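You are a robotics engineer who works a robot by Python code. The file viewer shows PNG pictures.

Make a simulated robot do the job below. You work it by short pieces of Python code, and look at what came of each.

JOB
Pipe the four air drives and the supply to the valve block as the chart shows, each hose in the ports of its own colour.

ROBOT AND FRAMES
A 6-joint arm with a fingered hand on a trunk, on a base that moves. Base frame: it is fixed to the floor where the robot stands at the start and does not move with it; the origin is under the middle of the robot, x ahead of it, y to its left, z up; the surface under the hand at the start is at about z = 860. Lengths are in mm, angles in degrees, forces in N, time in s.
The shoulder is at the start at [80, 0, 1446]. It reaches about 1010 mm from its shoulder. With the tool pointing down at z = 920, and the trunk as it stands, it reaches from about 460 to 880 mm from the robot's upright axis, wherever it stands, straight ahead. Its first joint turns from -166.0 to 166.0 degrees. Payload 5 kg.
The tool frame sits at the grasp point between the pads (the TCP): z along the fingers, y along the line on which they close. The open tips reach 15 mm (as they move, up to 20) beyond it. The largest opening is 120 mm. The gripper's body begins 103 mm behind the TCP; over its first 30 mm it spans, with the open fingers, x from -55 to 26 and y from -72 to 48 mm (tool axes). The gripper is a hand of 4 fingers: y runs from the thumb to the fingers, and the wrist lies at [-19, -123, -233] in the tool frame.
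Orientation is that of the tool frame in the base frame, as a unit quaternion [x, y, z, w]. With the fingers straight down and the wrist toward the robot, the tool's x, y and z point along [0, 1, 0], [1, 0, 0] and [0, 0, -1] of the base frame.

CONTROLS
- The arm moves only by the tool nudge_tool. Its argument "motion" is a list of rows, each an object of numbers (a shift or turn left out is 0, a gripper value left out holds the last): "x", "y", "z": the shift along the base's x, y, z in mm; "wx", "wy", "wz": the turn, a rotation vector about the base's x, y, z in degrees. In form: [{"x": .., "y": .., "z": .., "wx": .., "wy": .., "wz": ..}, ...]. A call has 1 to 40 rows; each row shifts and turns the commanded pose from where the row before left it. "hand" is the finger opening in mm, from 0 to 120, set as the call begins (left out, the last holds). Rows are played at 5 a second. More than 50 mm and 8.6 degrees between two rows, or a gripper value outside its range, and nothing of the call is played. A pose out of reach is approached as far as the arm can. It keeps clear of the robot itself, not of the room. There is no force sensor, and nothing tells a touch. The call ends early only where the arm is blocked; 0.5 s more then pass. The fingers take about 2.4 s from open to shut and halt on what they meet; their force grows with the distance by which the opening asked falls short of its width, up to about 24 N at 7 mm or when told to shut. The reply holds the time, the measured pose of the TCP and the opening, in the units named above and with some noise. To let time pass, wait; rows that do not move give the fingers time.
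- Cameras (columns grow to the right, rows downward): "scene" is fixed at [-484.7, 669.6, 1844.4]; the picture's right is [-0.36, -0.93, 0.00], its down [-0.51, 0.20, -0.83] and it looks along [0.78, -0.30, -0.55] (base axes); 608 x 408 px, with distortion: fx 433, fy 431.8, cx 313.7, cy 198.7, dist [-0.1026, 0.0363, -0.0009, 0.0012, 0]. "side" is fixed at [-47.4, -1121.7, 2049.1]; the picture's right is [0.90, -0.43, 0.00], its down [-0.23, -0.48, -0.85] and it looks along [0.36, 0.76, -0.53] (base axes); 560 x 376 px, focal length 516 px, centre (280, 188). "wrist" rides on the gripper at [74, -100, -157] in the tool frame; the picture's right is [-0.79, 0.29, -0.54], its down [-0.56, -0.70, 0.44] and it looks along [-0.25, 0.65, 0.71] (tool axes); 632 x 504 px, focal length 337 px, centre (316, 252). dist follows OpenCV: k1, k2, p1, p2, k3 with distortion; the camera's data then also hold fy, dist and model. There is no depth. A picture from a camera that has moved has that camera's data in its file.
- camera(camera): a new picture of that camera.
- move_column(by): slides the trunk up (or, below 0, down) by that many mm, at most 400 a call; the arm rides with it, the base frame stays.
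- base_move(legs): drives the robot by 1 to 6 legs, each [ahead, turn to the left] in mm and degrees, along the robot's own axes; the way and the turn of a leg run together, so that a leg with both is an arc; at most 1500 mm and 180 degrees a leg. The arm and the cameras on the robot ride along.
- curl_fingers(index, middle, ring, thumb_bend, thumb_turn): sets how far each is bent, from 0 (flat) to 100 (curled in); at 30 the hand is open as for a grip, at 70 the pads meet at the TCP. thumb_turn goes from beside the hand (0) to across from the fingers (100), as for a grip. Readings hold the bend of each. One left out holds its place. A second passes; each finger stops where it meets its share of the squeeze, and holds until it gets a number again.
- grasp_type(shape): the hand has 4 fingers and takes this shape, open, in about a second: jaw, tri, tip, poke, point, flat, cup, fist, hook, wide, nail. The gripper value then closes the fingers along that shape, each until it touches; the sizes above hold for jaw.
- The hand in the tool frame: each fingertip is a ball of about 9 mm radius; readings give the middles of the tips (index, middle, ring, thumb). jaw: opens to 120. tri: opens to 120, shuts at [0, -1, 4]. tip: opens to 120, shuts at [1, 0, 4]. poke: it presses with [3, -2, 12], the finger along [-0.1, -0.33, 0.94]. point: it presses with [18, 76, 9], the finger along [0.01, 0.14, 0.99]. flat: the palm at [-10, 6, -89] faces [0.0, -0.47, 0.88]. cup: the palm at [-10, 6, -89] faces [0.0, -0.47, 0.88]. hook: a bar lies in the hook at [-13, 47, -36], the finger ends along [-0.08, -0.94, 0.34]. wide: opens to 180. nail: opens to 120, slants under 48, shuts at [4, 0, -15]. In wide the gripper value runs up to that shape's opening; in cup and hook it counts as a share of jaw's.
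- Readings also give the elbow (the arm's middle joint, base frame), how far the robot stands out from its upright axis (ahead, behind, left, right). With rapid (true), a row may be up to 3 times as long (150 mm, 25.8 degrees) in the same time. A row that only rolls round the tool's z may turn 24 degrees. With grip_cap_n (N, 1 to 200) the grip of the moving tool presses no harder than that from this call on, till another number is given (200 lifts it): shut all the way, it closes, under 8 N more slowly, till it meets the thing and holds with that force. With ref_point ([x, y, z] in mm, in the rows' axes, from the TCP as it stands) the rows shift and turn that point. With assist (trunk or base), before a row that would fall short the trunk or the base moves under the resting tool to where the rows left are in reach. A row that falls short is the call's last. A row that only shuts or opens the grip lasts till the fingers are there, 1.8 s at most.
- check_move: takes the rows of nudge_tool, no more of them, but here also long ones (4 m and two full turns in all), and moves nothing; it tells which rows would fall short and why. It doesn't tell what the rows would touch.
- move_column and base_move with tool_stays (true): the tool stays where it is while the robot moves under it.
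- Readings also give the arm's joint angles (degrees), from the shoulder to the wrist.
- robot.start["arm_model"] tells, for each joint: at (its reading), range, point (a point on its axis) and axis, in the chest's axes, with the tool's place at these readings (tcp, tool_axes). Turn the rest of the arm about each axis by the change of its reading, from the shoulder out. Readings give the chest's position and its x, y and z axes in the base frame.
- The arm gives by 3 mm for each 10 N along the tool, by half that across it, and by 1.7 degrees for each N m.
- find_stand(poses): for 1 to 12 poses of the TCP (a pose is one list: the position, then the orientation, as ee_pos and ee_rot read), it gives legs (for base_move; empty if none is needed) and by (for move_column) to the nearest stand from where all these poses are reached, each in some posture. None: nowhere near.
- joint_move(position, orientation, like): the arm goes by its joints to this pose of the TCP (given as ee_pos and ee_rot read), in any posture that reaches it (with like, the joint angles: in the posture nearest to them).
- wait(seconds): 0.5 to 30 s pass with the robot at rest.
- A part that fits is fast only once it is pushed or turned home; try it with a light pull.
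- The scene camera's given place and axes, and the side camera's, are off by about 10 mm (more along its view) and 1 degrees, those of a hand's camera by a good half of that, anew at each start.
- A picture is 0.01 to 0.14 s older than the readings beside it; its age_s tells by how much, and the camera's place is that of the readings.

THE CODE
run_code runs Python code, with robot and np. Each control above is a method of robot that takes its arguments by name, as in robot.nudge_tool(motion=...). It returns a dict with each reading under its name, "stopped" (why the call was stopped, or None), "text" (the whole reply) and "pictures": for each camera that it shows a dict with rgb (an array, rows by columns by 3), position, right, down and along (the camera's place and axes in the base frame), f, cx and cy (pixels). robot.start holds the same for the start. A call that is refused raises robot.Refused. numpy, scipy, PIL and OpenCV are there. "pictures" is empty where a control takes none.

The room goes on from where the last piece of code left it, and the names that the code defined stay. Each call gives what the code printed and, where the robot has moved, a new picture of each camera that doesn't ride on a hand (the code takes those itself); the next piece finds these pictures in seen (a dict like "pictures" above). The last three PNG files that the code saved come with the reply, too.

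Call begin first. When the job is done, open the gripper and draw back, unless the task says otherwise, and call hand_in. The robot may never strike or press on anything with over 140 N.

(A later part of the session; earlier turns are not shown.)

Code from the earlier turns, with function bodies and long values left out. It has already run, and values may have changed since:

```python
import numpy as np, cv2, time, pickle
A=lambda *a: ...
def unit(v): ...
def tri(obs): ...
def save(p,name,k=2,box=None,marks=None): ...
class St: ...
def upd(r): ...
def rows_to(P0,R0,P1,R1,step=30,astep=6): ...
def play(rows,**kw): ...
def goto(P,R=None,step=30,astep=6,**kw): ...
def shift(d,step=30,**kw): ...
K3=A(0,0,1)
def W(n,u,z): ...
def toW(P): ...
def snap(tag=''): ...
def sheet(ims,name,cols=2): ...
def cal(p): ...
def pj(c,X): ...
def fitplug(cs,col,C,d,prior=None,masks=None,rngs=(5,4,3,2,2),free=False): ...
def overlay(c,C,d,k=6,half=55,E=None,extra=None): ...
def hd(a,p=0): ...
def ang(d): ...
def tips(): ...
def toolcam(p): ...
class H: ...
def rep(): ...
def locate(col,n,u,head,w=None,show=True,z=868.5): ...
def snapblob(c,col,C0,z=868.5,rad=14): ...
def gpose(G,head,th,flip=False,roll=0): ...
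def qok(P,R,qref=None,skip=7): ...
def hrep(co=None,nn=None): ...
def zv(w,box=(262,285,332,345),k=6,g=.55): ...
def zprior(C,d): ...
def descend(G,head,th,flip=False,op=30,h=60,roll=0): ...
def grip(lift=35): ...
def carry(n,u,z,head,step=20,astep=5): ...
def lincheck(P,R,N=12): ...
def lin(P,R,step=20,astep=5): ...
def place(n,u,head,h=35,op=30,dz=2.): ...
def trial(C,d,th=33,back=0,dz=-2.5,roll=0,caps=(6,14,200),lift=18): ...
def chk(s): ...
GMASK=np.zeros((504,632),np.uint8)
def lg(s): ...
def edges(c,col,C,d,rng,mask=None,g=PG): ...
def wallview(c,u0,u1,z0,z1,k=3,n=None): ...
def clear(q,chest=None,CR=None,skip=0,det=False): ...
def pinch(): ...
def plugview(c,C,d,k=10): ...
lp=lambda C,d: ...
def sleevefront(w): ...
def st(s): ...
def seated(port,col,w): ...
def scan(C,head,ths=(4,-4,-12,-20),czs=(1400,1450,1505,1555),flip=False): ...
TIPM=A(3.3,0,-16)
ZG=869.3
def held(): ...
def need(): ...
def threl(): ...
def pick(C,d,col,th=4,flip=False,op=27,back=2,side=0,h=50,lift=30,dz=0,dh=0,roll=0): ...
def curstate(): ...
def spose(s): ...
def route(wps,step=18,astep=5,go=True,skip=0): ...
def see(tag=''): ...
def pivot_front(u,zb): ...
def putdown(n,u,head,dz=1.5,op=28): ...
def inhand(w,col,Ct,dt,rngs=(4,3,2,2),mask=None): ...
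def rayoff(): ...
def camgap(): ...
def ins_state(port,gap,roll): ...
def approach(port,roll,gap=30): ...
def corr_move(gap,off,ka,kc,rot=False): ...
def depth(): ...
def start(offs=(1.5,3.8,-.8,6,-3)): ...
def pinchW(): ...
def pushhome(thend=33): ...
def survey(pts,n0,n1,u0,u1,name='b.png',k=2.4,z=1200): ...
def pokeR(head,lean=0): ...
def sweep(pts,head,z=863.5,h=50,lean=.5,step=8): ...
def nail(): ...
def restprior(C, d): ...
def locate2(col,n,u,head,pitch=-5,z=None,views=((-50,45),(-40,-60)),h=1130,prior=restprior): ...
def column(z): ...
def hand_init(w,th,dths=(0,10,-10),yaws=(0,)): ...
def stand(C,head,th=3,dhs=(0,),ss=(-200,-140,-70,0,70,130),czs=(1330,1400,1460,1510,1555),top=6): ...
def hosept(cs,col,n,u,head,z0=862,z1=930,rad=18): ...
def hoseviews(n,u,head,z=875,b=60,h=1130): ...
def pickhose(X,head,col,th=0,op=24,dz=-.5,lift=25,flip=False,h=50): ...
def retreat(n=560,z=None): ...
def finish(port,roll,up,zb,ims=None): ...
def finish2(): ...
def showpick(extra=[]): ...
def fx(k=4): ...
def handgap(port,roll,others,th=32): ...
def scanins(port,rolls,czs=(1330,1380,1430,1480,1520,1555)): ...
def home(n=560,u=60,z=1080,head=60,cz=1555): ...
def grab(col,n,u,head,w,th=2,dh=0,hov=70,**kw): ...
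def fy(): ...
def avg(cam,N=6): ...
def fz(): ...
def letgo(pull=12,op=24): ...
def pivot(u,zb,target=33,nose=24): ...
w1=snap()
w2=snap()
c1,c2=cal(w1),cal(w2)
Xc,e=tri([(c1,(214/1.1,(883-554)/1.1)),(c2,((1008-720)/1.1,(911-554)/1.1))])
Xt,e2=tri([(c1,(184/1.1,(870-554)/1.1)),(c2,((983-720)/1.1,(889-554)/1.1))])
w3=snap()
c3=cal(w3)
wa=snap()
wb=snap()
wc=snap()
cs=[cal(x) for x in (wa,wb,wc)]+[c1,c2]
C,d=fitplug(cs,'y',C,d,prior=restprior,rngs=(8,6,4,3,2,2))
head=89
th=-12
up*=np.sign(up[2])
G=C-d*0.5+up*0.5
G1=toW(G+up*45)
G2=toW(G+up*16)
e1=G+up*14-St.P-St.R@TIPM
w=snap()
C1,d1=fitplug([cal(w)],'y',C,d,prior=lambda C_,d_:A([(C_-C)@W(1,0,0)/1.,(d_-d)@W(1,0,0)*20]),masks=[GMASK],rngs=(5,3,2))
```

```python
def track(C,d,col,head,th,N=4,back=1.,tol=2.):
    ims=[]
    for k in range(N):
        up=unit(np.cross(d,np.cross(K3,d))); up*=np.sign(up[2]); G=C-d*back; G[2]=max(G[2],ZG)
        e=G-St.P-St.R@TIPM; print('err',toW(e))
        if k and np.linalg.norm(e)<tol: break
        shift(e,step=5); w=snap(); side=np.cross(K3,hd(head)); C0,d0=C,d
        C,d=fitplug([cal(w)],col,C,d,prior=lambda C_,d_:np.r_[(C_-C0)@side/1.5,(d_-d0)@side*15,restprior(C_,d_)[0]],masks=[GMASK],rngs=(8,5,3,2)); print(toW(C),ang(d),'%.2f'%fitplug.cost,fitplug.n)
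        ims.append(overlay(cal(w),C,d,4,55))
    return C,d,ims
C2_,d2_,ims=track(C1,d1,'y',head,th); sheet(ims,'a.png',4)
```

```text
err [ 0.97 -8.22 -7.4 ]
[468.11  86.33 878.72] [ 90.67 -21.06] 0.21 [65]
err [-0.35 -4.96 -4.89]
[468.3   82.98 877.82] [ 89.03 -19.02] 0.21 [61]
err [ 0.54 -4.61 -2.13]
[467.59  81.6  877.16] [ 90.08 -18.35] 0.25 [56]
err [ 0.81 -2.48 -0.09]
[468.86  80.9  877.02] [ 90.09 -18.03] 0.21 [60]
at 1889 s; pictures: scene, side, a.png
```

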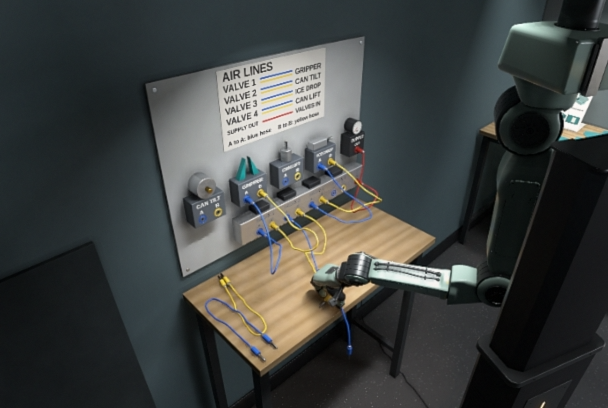

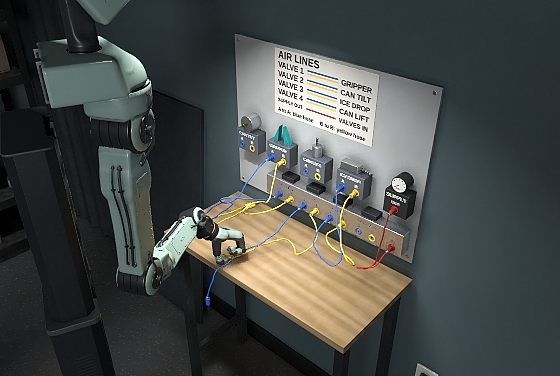

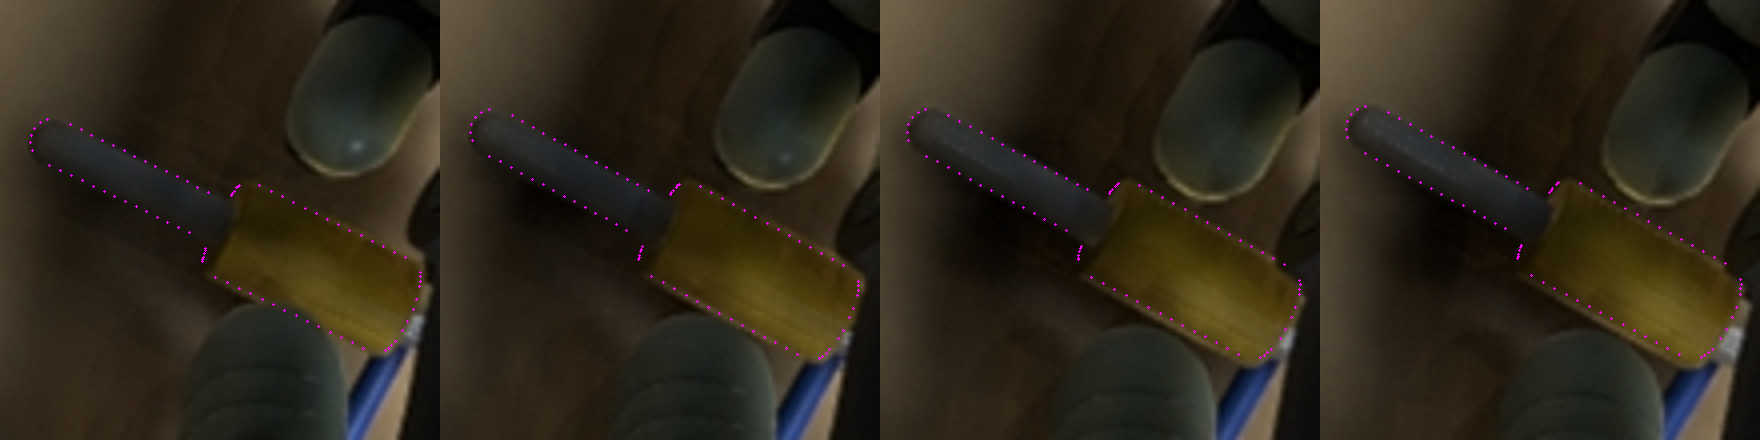

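```python
shift(W(0,-1.5,0),step=5)
H.col='y'; H.th=th; H.flip=False; H.head=head
ws=[snap()]; play([{}],hand=0,grip_cap_n=5); upd(robot.wait(seconds=.7)); ws.append(snap()); pick.im=[zv(x,(235,255,385,375),3,.7) for x in ws]; print(tips().ravel())
if held():
    shift([0,0,12],step=6); need(); play([{}],hand=0,grip_cap_n=12); upd(robot.wait(seconds=.5)); play([{}],hand=0,grip_cap_n=200); upd(robot.wait(seconds=.5)); need()
    route([(465,110,935,89,5,0)],step=10); w=snap(); hand_init(w,6); pick.im.append(overlay(toolcam(w),H.C,H.d,4,52)); print(tips().ravel())
showpick(); sheet(fx(3.3),'b.png')
```

```text
[  5.5  12.4 -13.8 -11.   -1.8 -66.2 -32.7  -4.3 -75.5   2.4 -15.9 -15.6]
in hand: th 4.6 yawoff -2.3 ahead 0.4 low -1.5 cost 0.21 [63]
[  5.2  10.9 -14.1 -10.2  -2.4 -68.4 -33.1  -4.7 -77.7   2.  -16.  -16.4]
at 1900 s; pictures: scene, side, a.png, b.png
```

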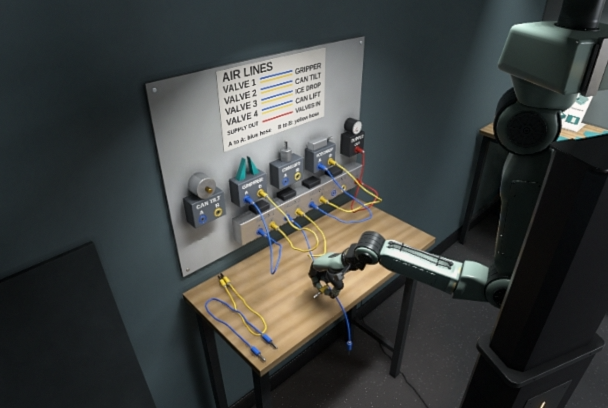

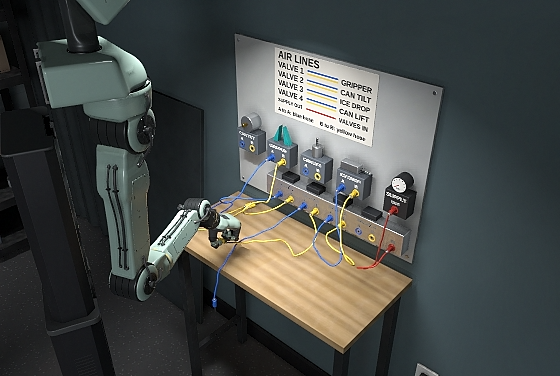

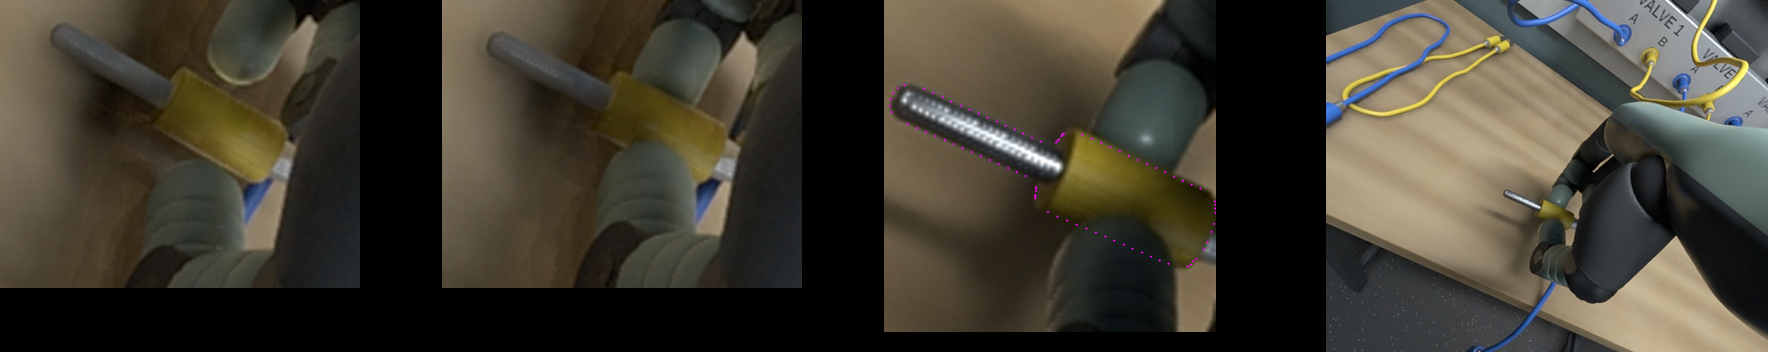

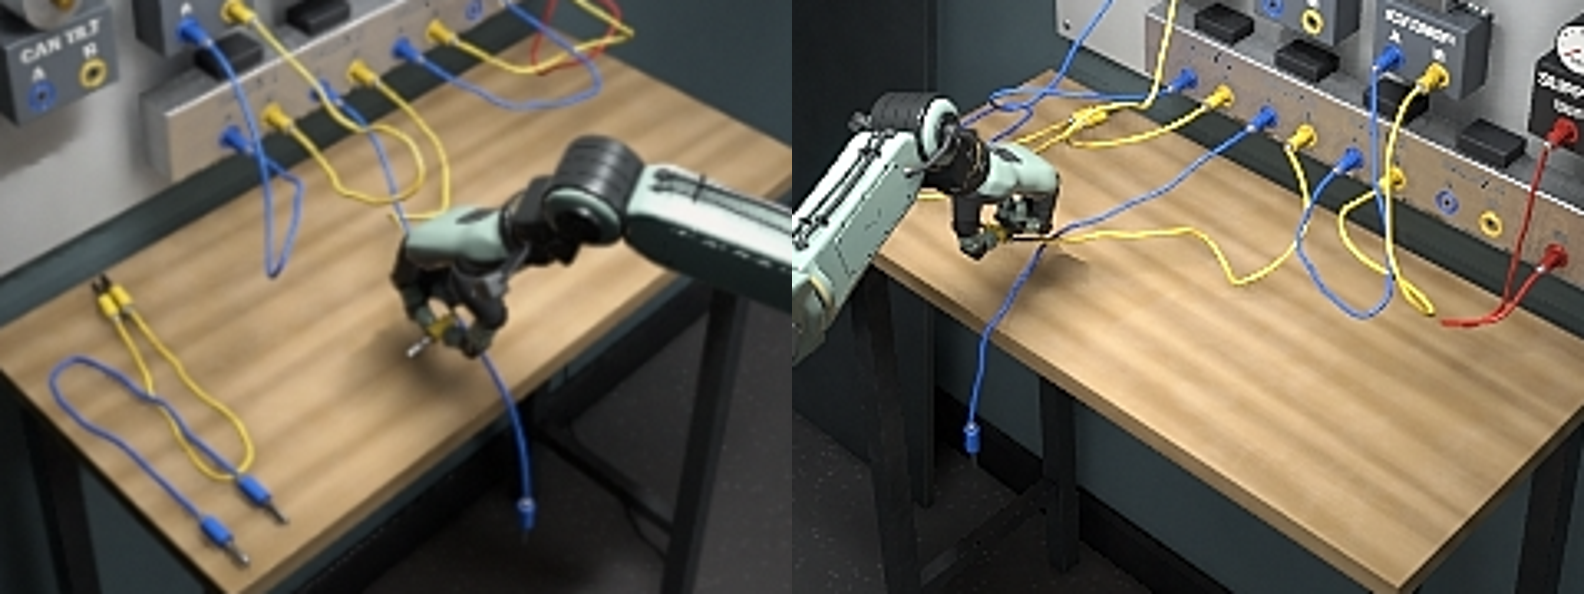

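```python
wp=[(455,100,1030,89,20),(470,110,1150,80,35),(560,200,1180,50,40),(640,255,1140,15,35),(680,250,1085,0,30)]
print(route(wp,go=False)); route(wp[:3],step=14); a=fy(); route(wp[3:],step=12); w=snap(); need(); hand_init(w,4); b=fy(); sheet(a+b,'a.png')
scanins('tiltB',(-10,0,10,20),czs=(1480,1520,1555)); scanins('tiltA',(-18,-10,0),czs=(1430,1480,1520,1555))
```

```text
(np.float64(8.8), array([ 470.,  110., 1150.,   80.,   35.,    0.]), array([-29., -13.,   0., 138.,  15., -78.,  33.]))
in hand: th 1.6 yawoff -4.4 ahead 0.7 low -1.6 cost 0.30 [63]
tiltB -10 {1480: 1, 1520: 5, 1555: 8}
tiltB 0 {1480: 1, 1520: 4, 1555: 8}
tiltB 10 {1480: 0, 1520: 4, 1555: 8}
tiltB 20 {1480: 0, 1520: 5, 1555: 9}
tiltA -18 {1430: -99, 1480: -99, 1520: -99, 1555: -99}
tiltA -10 {1430: 0, 1480: -99, 1520: -99, 1555: -99}
tiltA 0 {1430: -99, 1480: 3, 1520: 7, 1555: 11}
at 1912 s; pictures: scene, side, a.png
```

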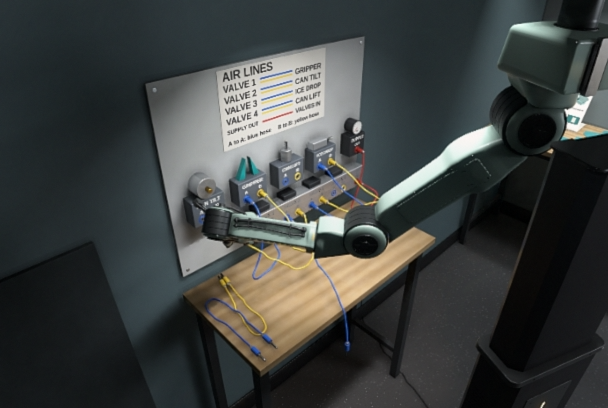

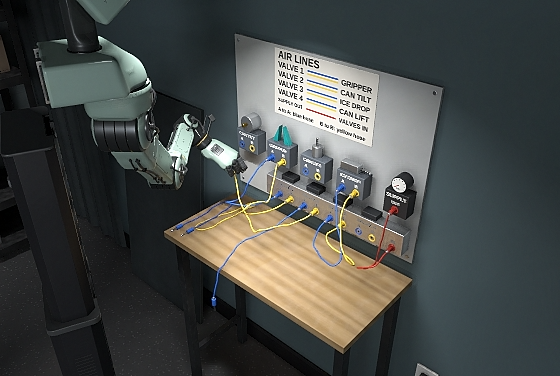

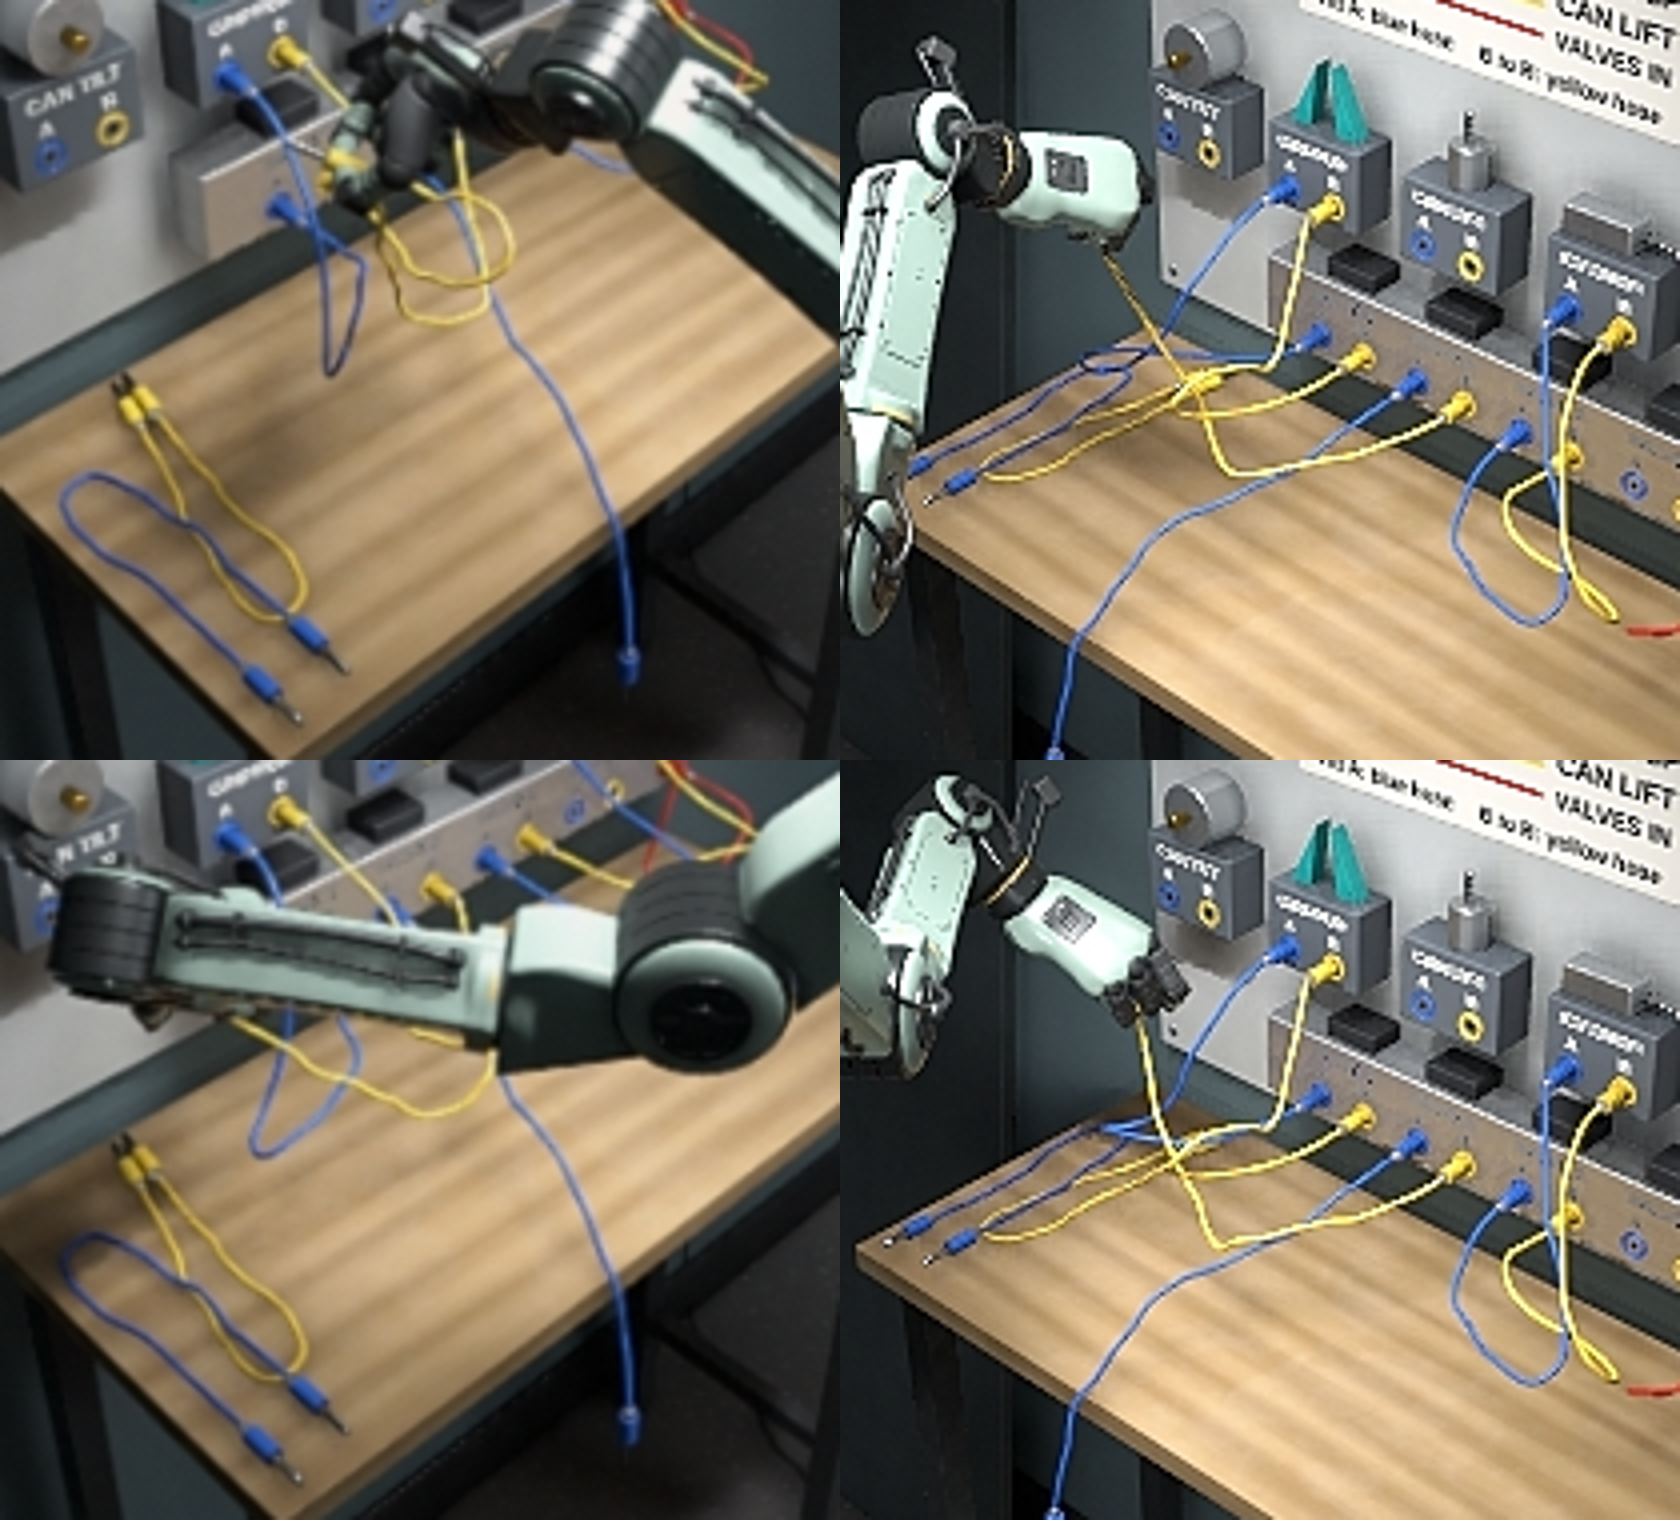

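```python
scanins('tiltA',(-8,-6,-4,-2,0),czs=(1430,1455,1480,1500,1520,1555))
for ro in (-8,-4,0): print(ro,handgap('tiltA',ro,['tiltB']))
for ro in (0,10,20): print(ro,handgap('tiltB',ro,['gripA']))
```

```text
tiltA -8 {1430: -99, 1455: 2, 1480: 4, 1500: -99, 1520: -99, 1555: -99}
tiltA -6 {1430: -99, 1455: 1, 1480: 4, 1500: 6, 1520: -99, 1555: -99}
tiltA -4 {1430: -99, 1455: 1, 1480: 3, 1500: 5, 1520: 8, 1555: -99}
tiltA -2 {1430: -99, 1455: 1, 1480: 3, 1500: 5, 1520: 7, 1555: -99}
tiltA 0 {1430: -99, 1455: 1, 1480: 3, 1500: 5, 1520: 7, 1555: 11}
-8 ({'tiltB': (9, 2)}, -99)
-4 ({'tiltB': (6, 3)}, -99)
0 ({'tiltB': (2, 3)}, 18)
0 ({'gripA': (39, 4)}, 9)
10 ({'gripA': (32, 4)}, 6)
20 ({'gripA': (28, 4)}, 5)
at 1912 s; pictures: none, as the robot has not moved
```

```python
letgo.__defaults__=(12,24)
ims=[pivot(250,1115.2,target=35)]
ims.append(approach('tiltB',0)); ims.append(zv(snap(),(100,150,500,504),1.2,.8)); sheet(ims,'b.png',3)
finish2()
```

```text
in hand: th 31.9 yawoff -1.7 ahead -0.0 low -2.1 cost 0.42 [65]
front in hand: th 32.4 yawoff -0.5 ahead 0.1 low -0.9 cost 0.26 [65]
off 1.5 th 30.7 e [-2.66  0.18 -1.09] along 0.8 clear 29 depth 6.0 pushed -0.4 turned 4.6
a [-23.11  -0.36  -0.99] clr 12; 5 [-18.38   0.     0.22] clr 7; 5 [-13.62  -0.09  -2.38] clr 5; 3.0 [-12.56   0.04  -1.28] clr 3; 2.5 [-11.92  -0.42  -1.19] clr 2; 2.5 [-11.89  -0.43  -1.28] clr 3; 2.5 [-11.58  -0.46  -1.18] clr 3; last [-11.49  -0.5   -1.18] clr 1; extra 20.452720243341613
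at 1943 s; pictures: scene, side, b.png, a.png
```

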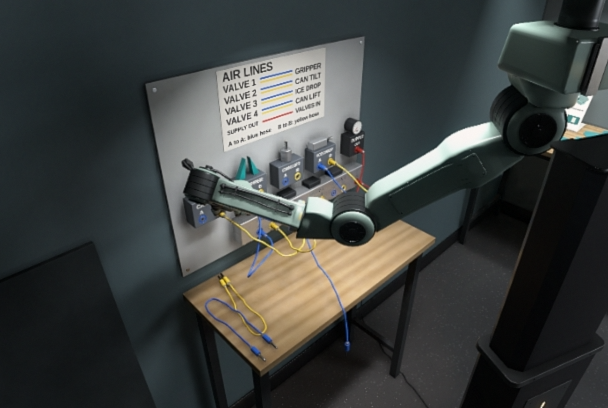

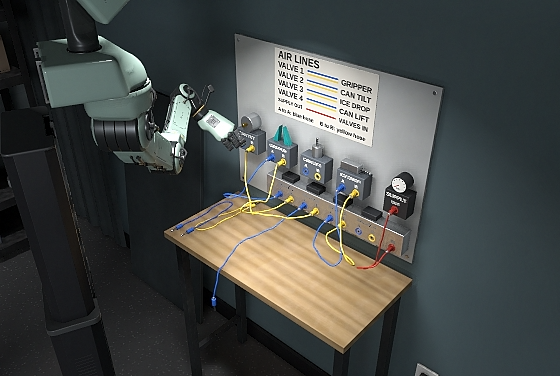

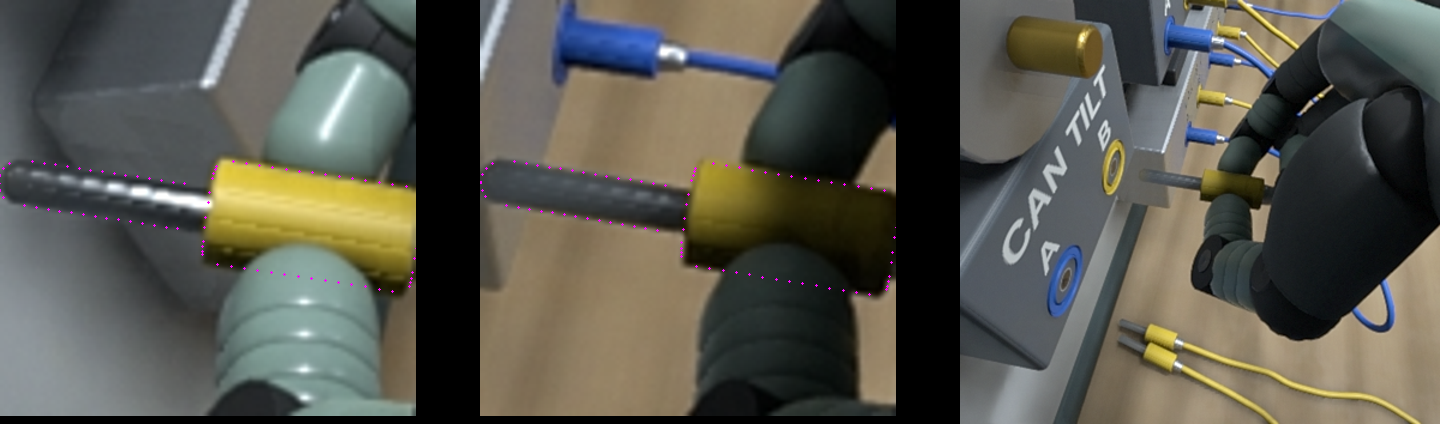

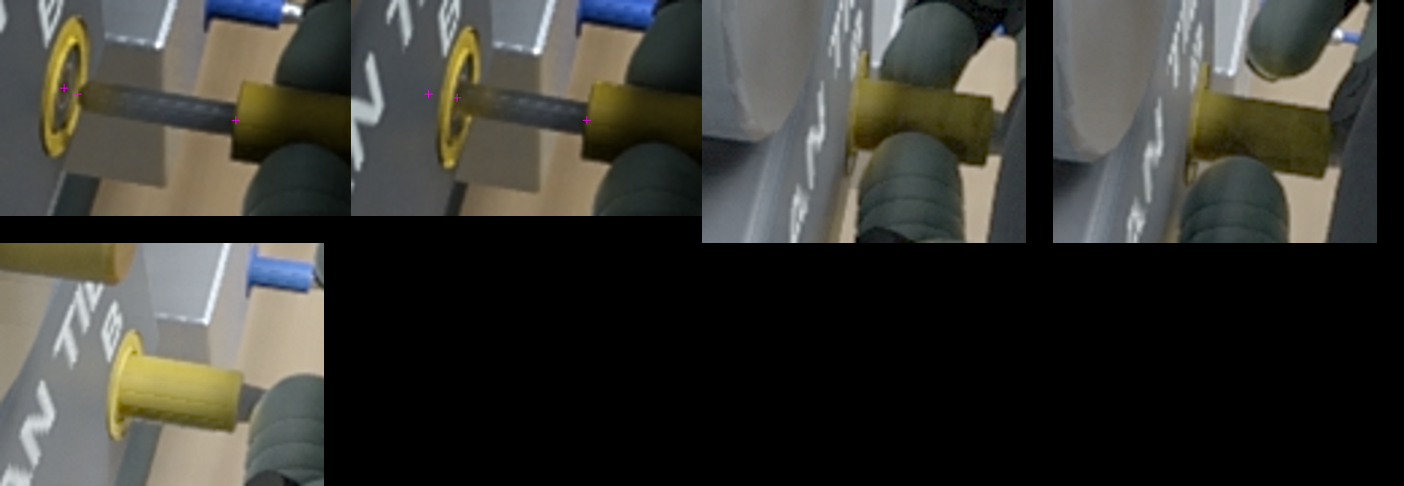

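```python
wp=[(610,270,1210,10,50,0),(480,230,1150,80,25,0),(440,170,1000,110,5,0),(440,150,960,110,3,0)]
print(route(wp,go=False)); route(wp,step=20); wa=snap()
route([(440,100,980,175,3,0),(460,75,950,175,3,0)],step=20); wb=snap()
route([(430,30,960,90,3,0)],step=20); wc=snap()
cs=[cal(x) for x in (wa,wb,wc)]
Xs=[hosept(cs[1:],'b',n,80,178,rad=30) for n in (425,440,455)]
sheet([save(c,None,1,marks=pj(c,A(Xs))) for c in cs],'a.png',3)
```

```text
(np.float64(4.7), array([ 672.,  259., 1197.,   -3.,   36.,    1.]), array([ -66.,   41.,    0.,   70.,  -54., -110.,  130.]))
Traceback (most recent call last):
  File "code192", line 4, in <module>
    route([(430,30,960,90,3,0)],step=20); wc=snap()
    ~~~~~^^^^^^^^^^^^^^^^^^^^^^^^^^^^^^^
Exception: ["out of reach, approached as far as the arm can: row 14 (row 14: the arm would meet the robot's body; short by 4.0 mm and 5.0 degrees)"]
at 1958 s; pictures: scene, side
```

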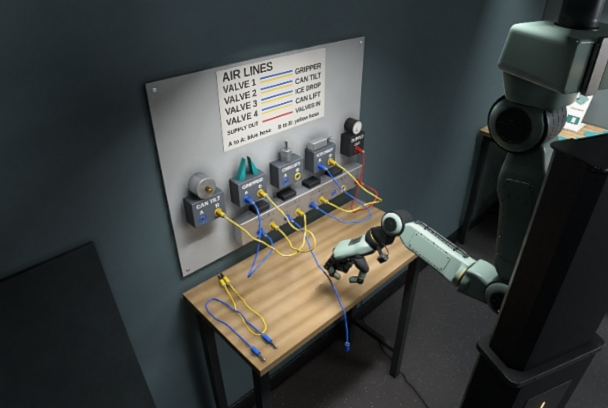

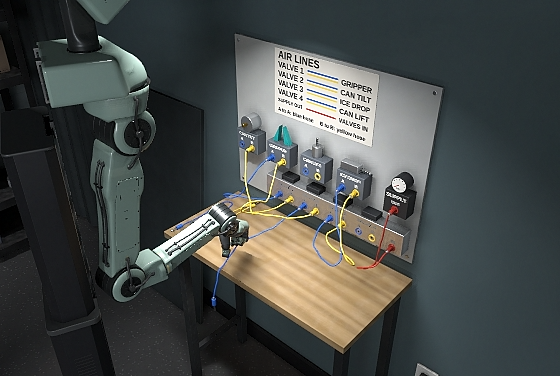

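```python
H.head=110; wc=snap(); H.head=curstate()[3]; print(curstate())
cs=[cal(x) for x in (wa,wb,wc)]
Xs=[hosept(cs[1:],'b',n,80,178,rad=30) for n in (425,440,455)]
sheet([save(c,None,1,marks=pj(c,A(Xs))) for c in cs],'a.png',3)
```

```text
[437.53  43.41 956.94 116.19   2.91   0.04]
hose [424.65  70.1  871.04] score 0.96
hose [439.55  67.22 885.99] score 0.96
hose [454.45  64.34 901.3 ] score 0.95
at 1958 s; pictures: scene, side, a.png
```

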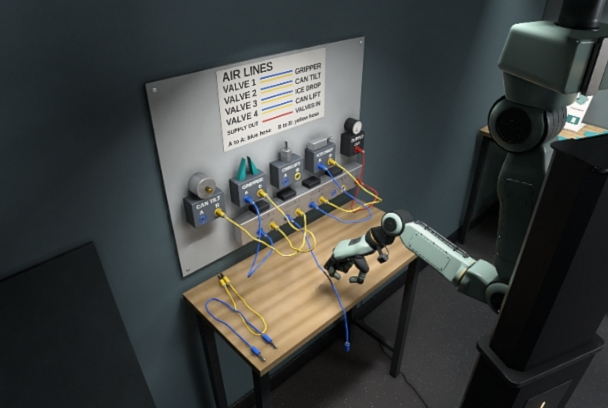

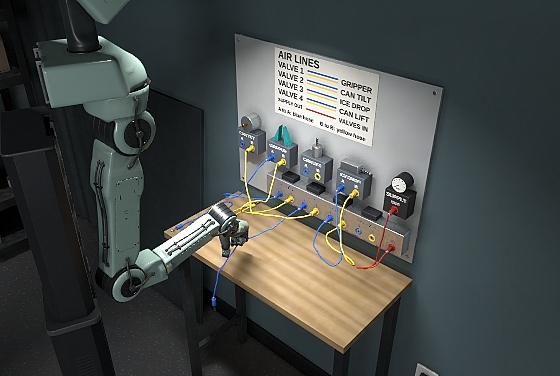

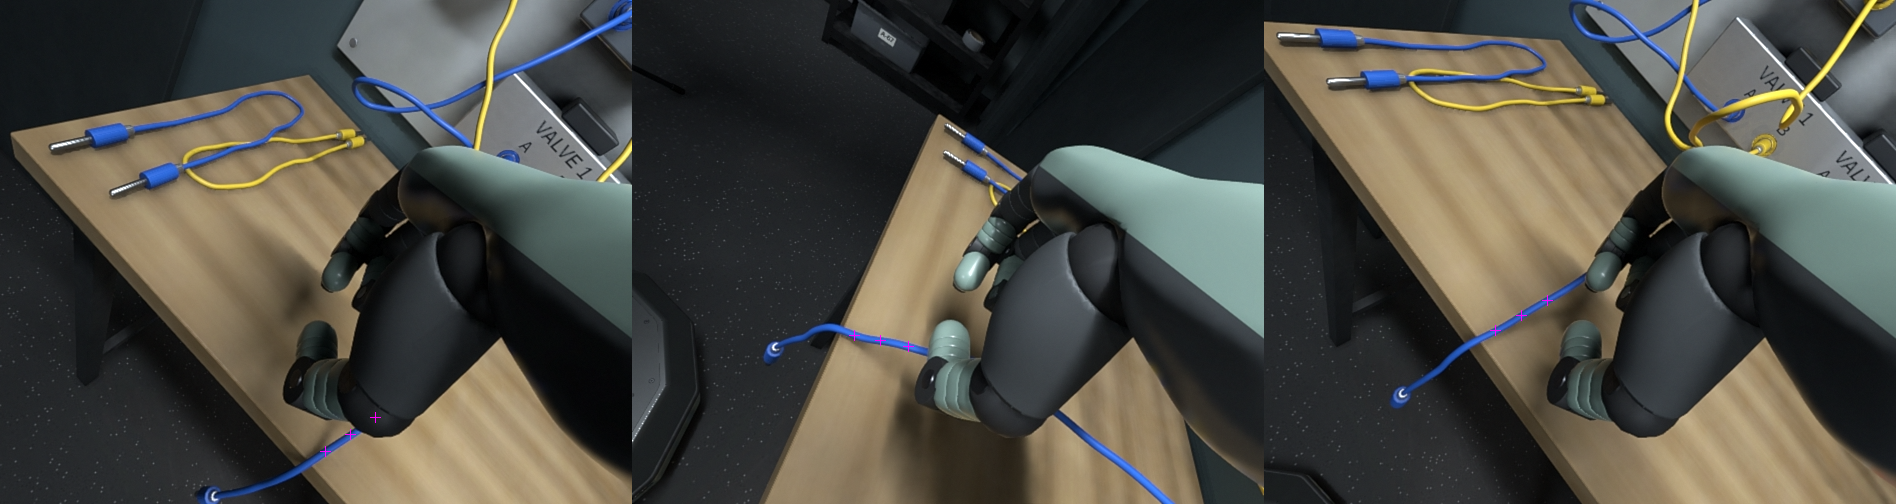

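```python
def selfcheck(wps,step=40,astep=8):
    s0=curstate(); rows=[]; P0,R0=St.P,St.R
    for s1 in wps:
        s1=A(list(s1)+[0]*(6-len(s1))); n=int(max(1,np.ceil(np.linalg.norm((s1-s0)[:3])/60),np.ceil(np.linalg.norm((s1-s0)[3:])/15)))
        for t in np.linspace(0,1,n+1)[1:]:
            P,R=spose(s0+(s1-s0)*t); rows+=rows_to(P0,R0,P,R,500,90); P0,R0=P,R
        s0=s1
    r=robot.check_move(motion=rows[:40]); return r['text'][:300]
route([(450,70,960,169,-5,0)],step=20)
pickhose(W(428,69.5,874.5),169,'b',th=-6,op=22,dz=-1,lift=20,h=45)
ims=pick.im
wp=[(440,100,990,165,0,0),(455,130,1095,160,0,0)]
print(route(wp,go=False),selfcheck(wp))
route(wp,step=12); upd(robot.wait(seconds=1)); w=snap()
sheet(ims+[save(w,None,.8)],'a.png',3); sheet(fy(),'b.png')
```

```text
at [0.04 0.24 0.48]
tip spacing 18.8
(np.float64(12.3), array([ 455.,  130., 1095.,  160.,    0.,    0.]), array([ -29.,    3.,    0.,  122.,   35., -103.,  -49.])) every row is in reach
fingertips at the last pose, as now bent (base frame): [[363.0, 306.0, 1094.0], [381.0, 296.0, 1150.0], [403.0, 295.0, 1157.0], [367.0, 288.0, 1095.0]]
at 1975 s; pictures: scene, side, a.png, b.png
```

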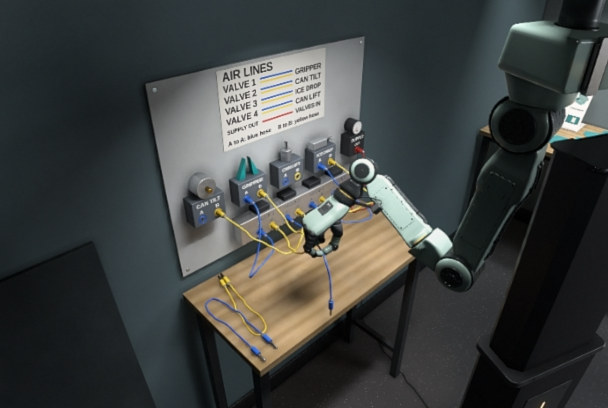

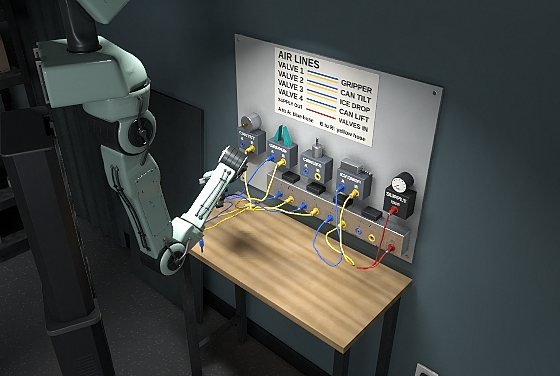

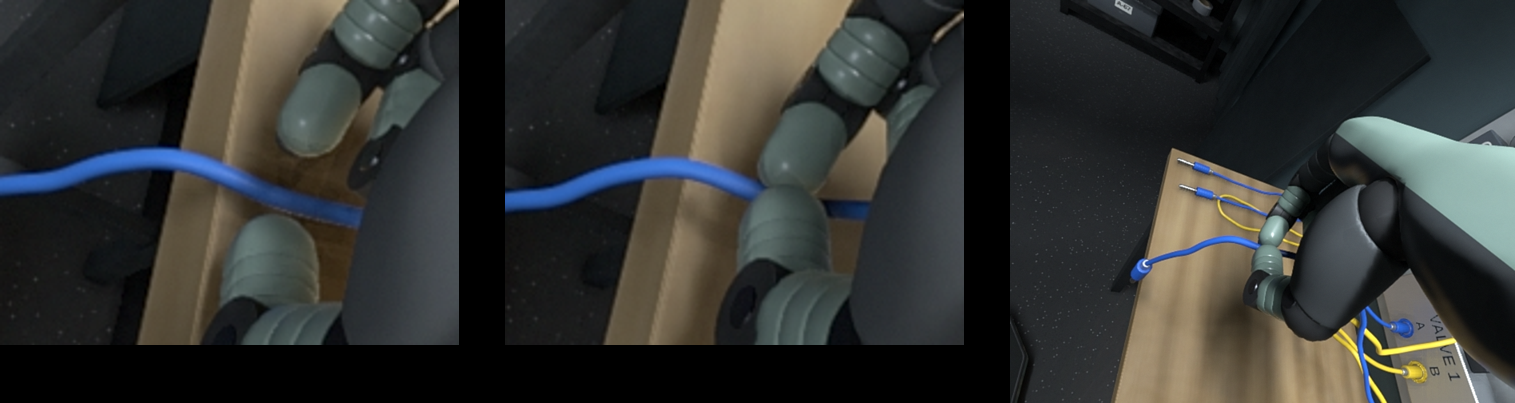

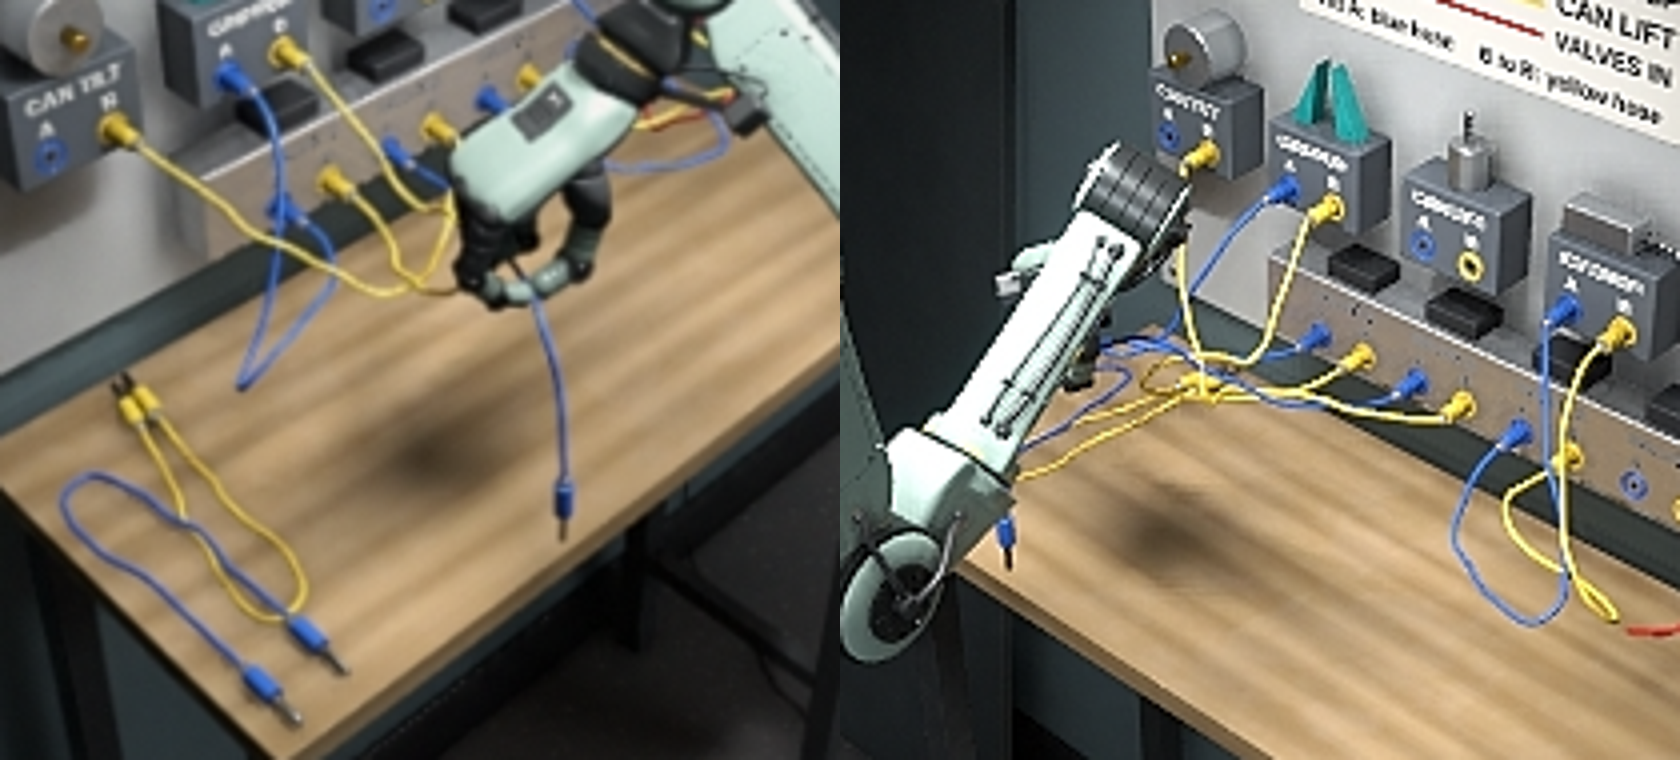

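```python
wp=[(470,135,1085,100,0,0),(480,130,1060,68,0,0),(482,85,970,65,0,0),(482,50,885,65,0,0)]
print(route(wp,go=False),selfcheck(wp))
route(wp[:2],step=12,astep=4); upd(robot.wait(seconds=1)); wa=snap(); route(wp[2:],step=8); w=snap(); t=tips(); print(np.linalg.norm(t[0]-t[3]))
sheet([save(wa,None,1.2),save(w,None,1.2)]+fx(3.2),'a.png',2)
```

```text
(np.float64(14.5), array([ 457.,  130., 1096.,  156.,    0.,   -0.]), array([ -29.,    2.,    0.,  123.,   33., -101.,  -46.])) every row is in reach
fingertips at the last pose, as now bent (base frame): [[428.0, 239.0, 883.0], [417.0, 223.0, 939.0], [414.0, 201.0, 946.0], [410.0, 237.0, 884.0]]
18.807711184511525
at 1988 s; pictures: scene, side, a.png
```

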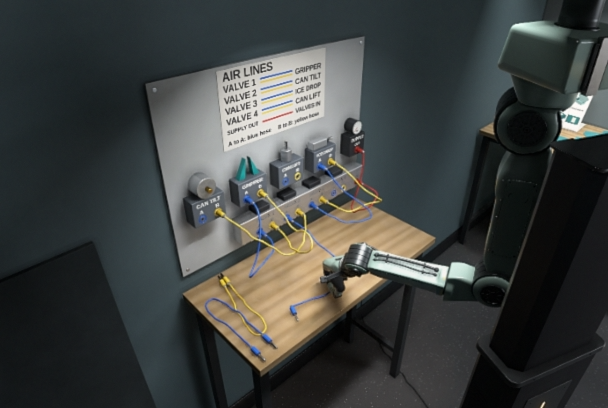

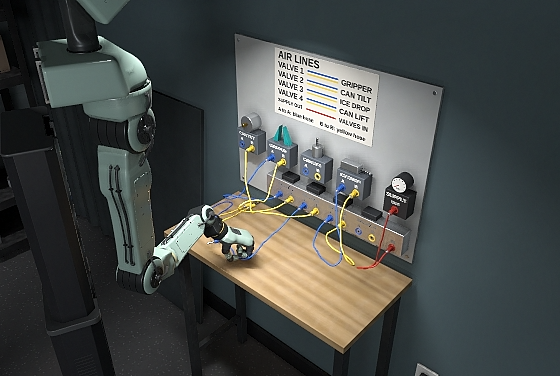

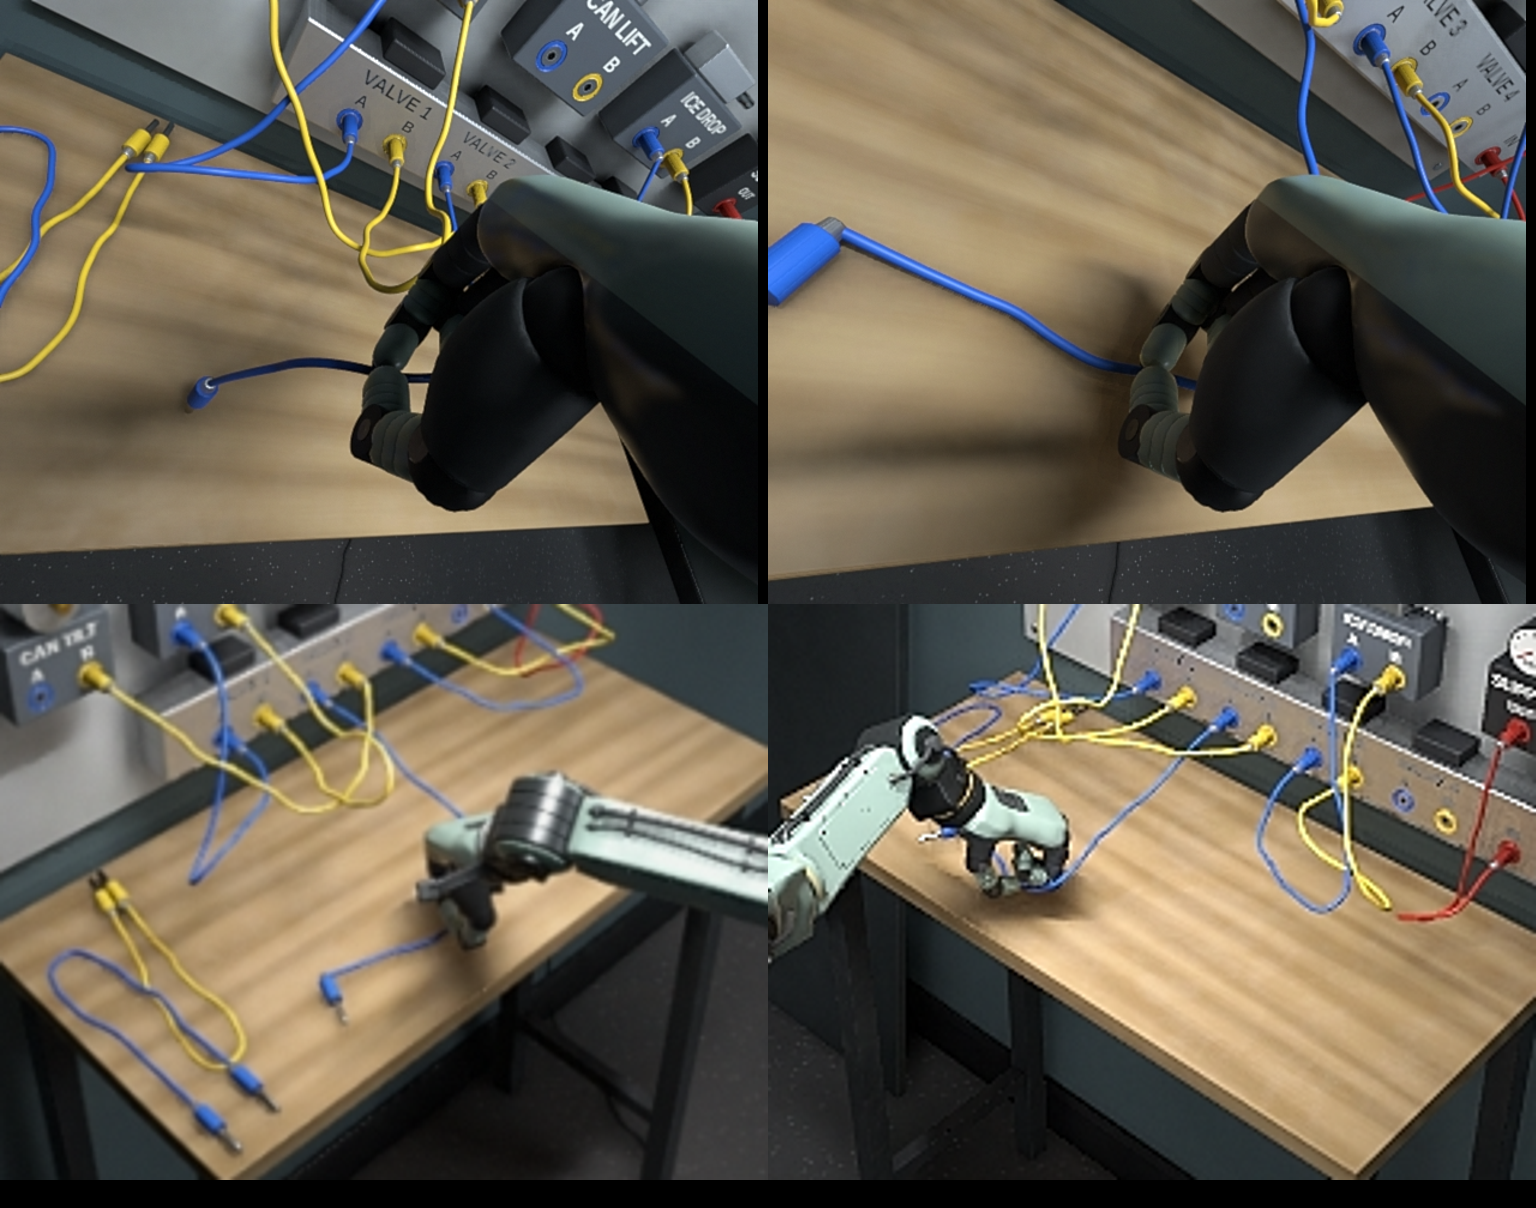

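```python
wp=[(515,52,876,85,0,0),(520,52,872,92,0,0)]
print(selfcheck(wp)); route(wp,step=6,astep=3); wa=snap()
play([{}],hand=12,grip_cap_n=200); upd(robot.wait(seconds=.7)); wb=snap()
play([{}],hand=34); upd(robot.wait(seconds=.7)); route([(500,70,925,92,0,0),(475,130,960,100,3,0)],step=10); w=snap()
sheet([save(x,None,1) for x in(wa,wb,w)],'a.png',3)
```

```text
every row is in reach
fingertips at the last pose, as now bent (base frame): [[461.0, 260.0, 869.0], [459.0, 240.0, 925.0], [466.0, 219.0, 933.0], [446.0, 249.0, 871.0]]
at 1999 s; pictures: scene, side, a.png
```

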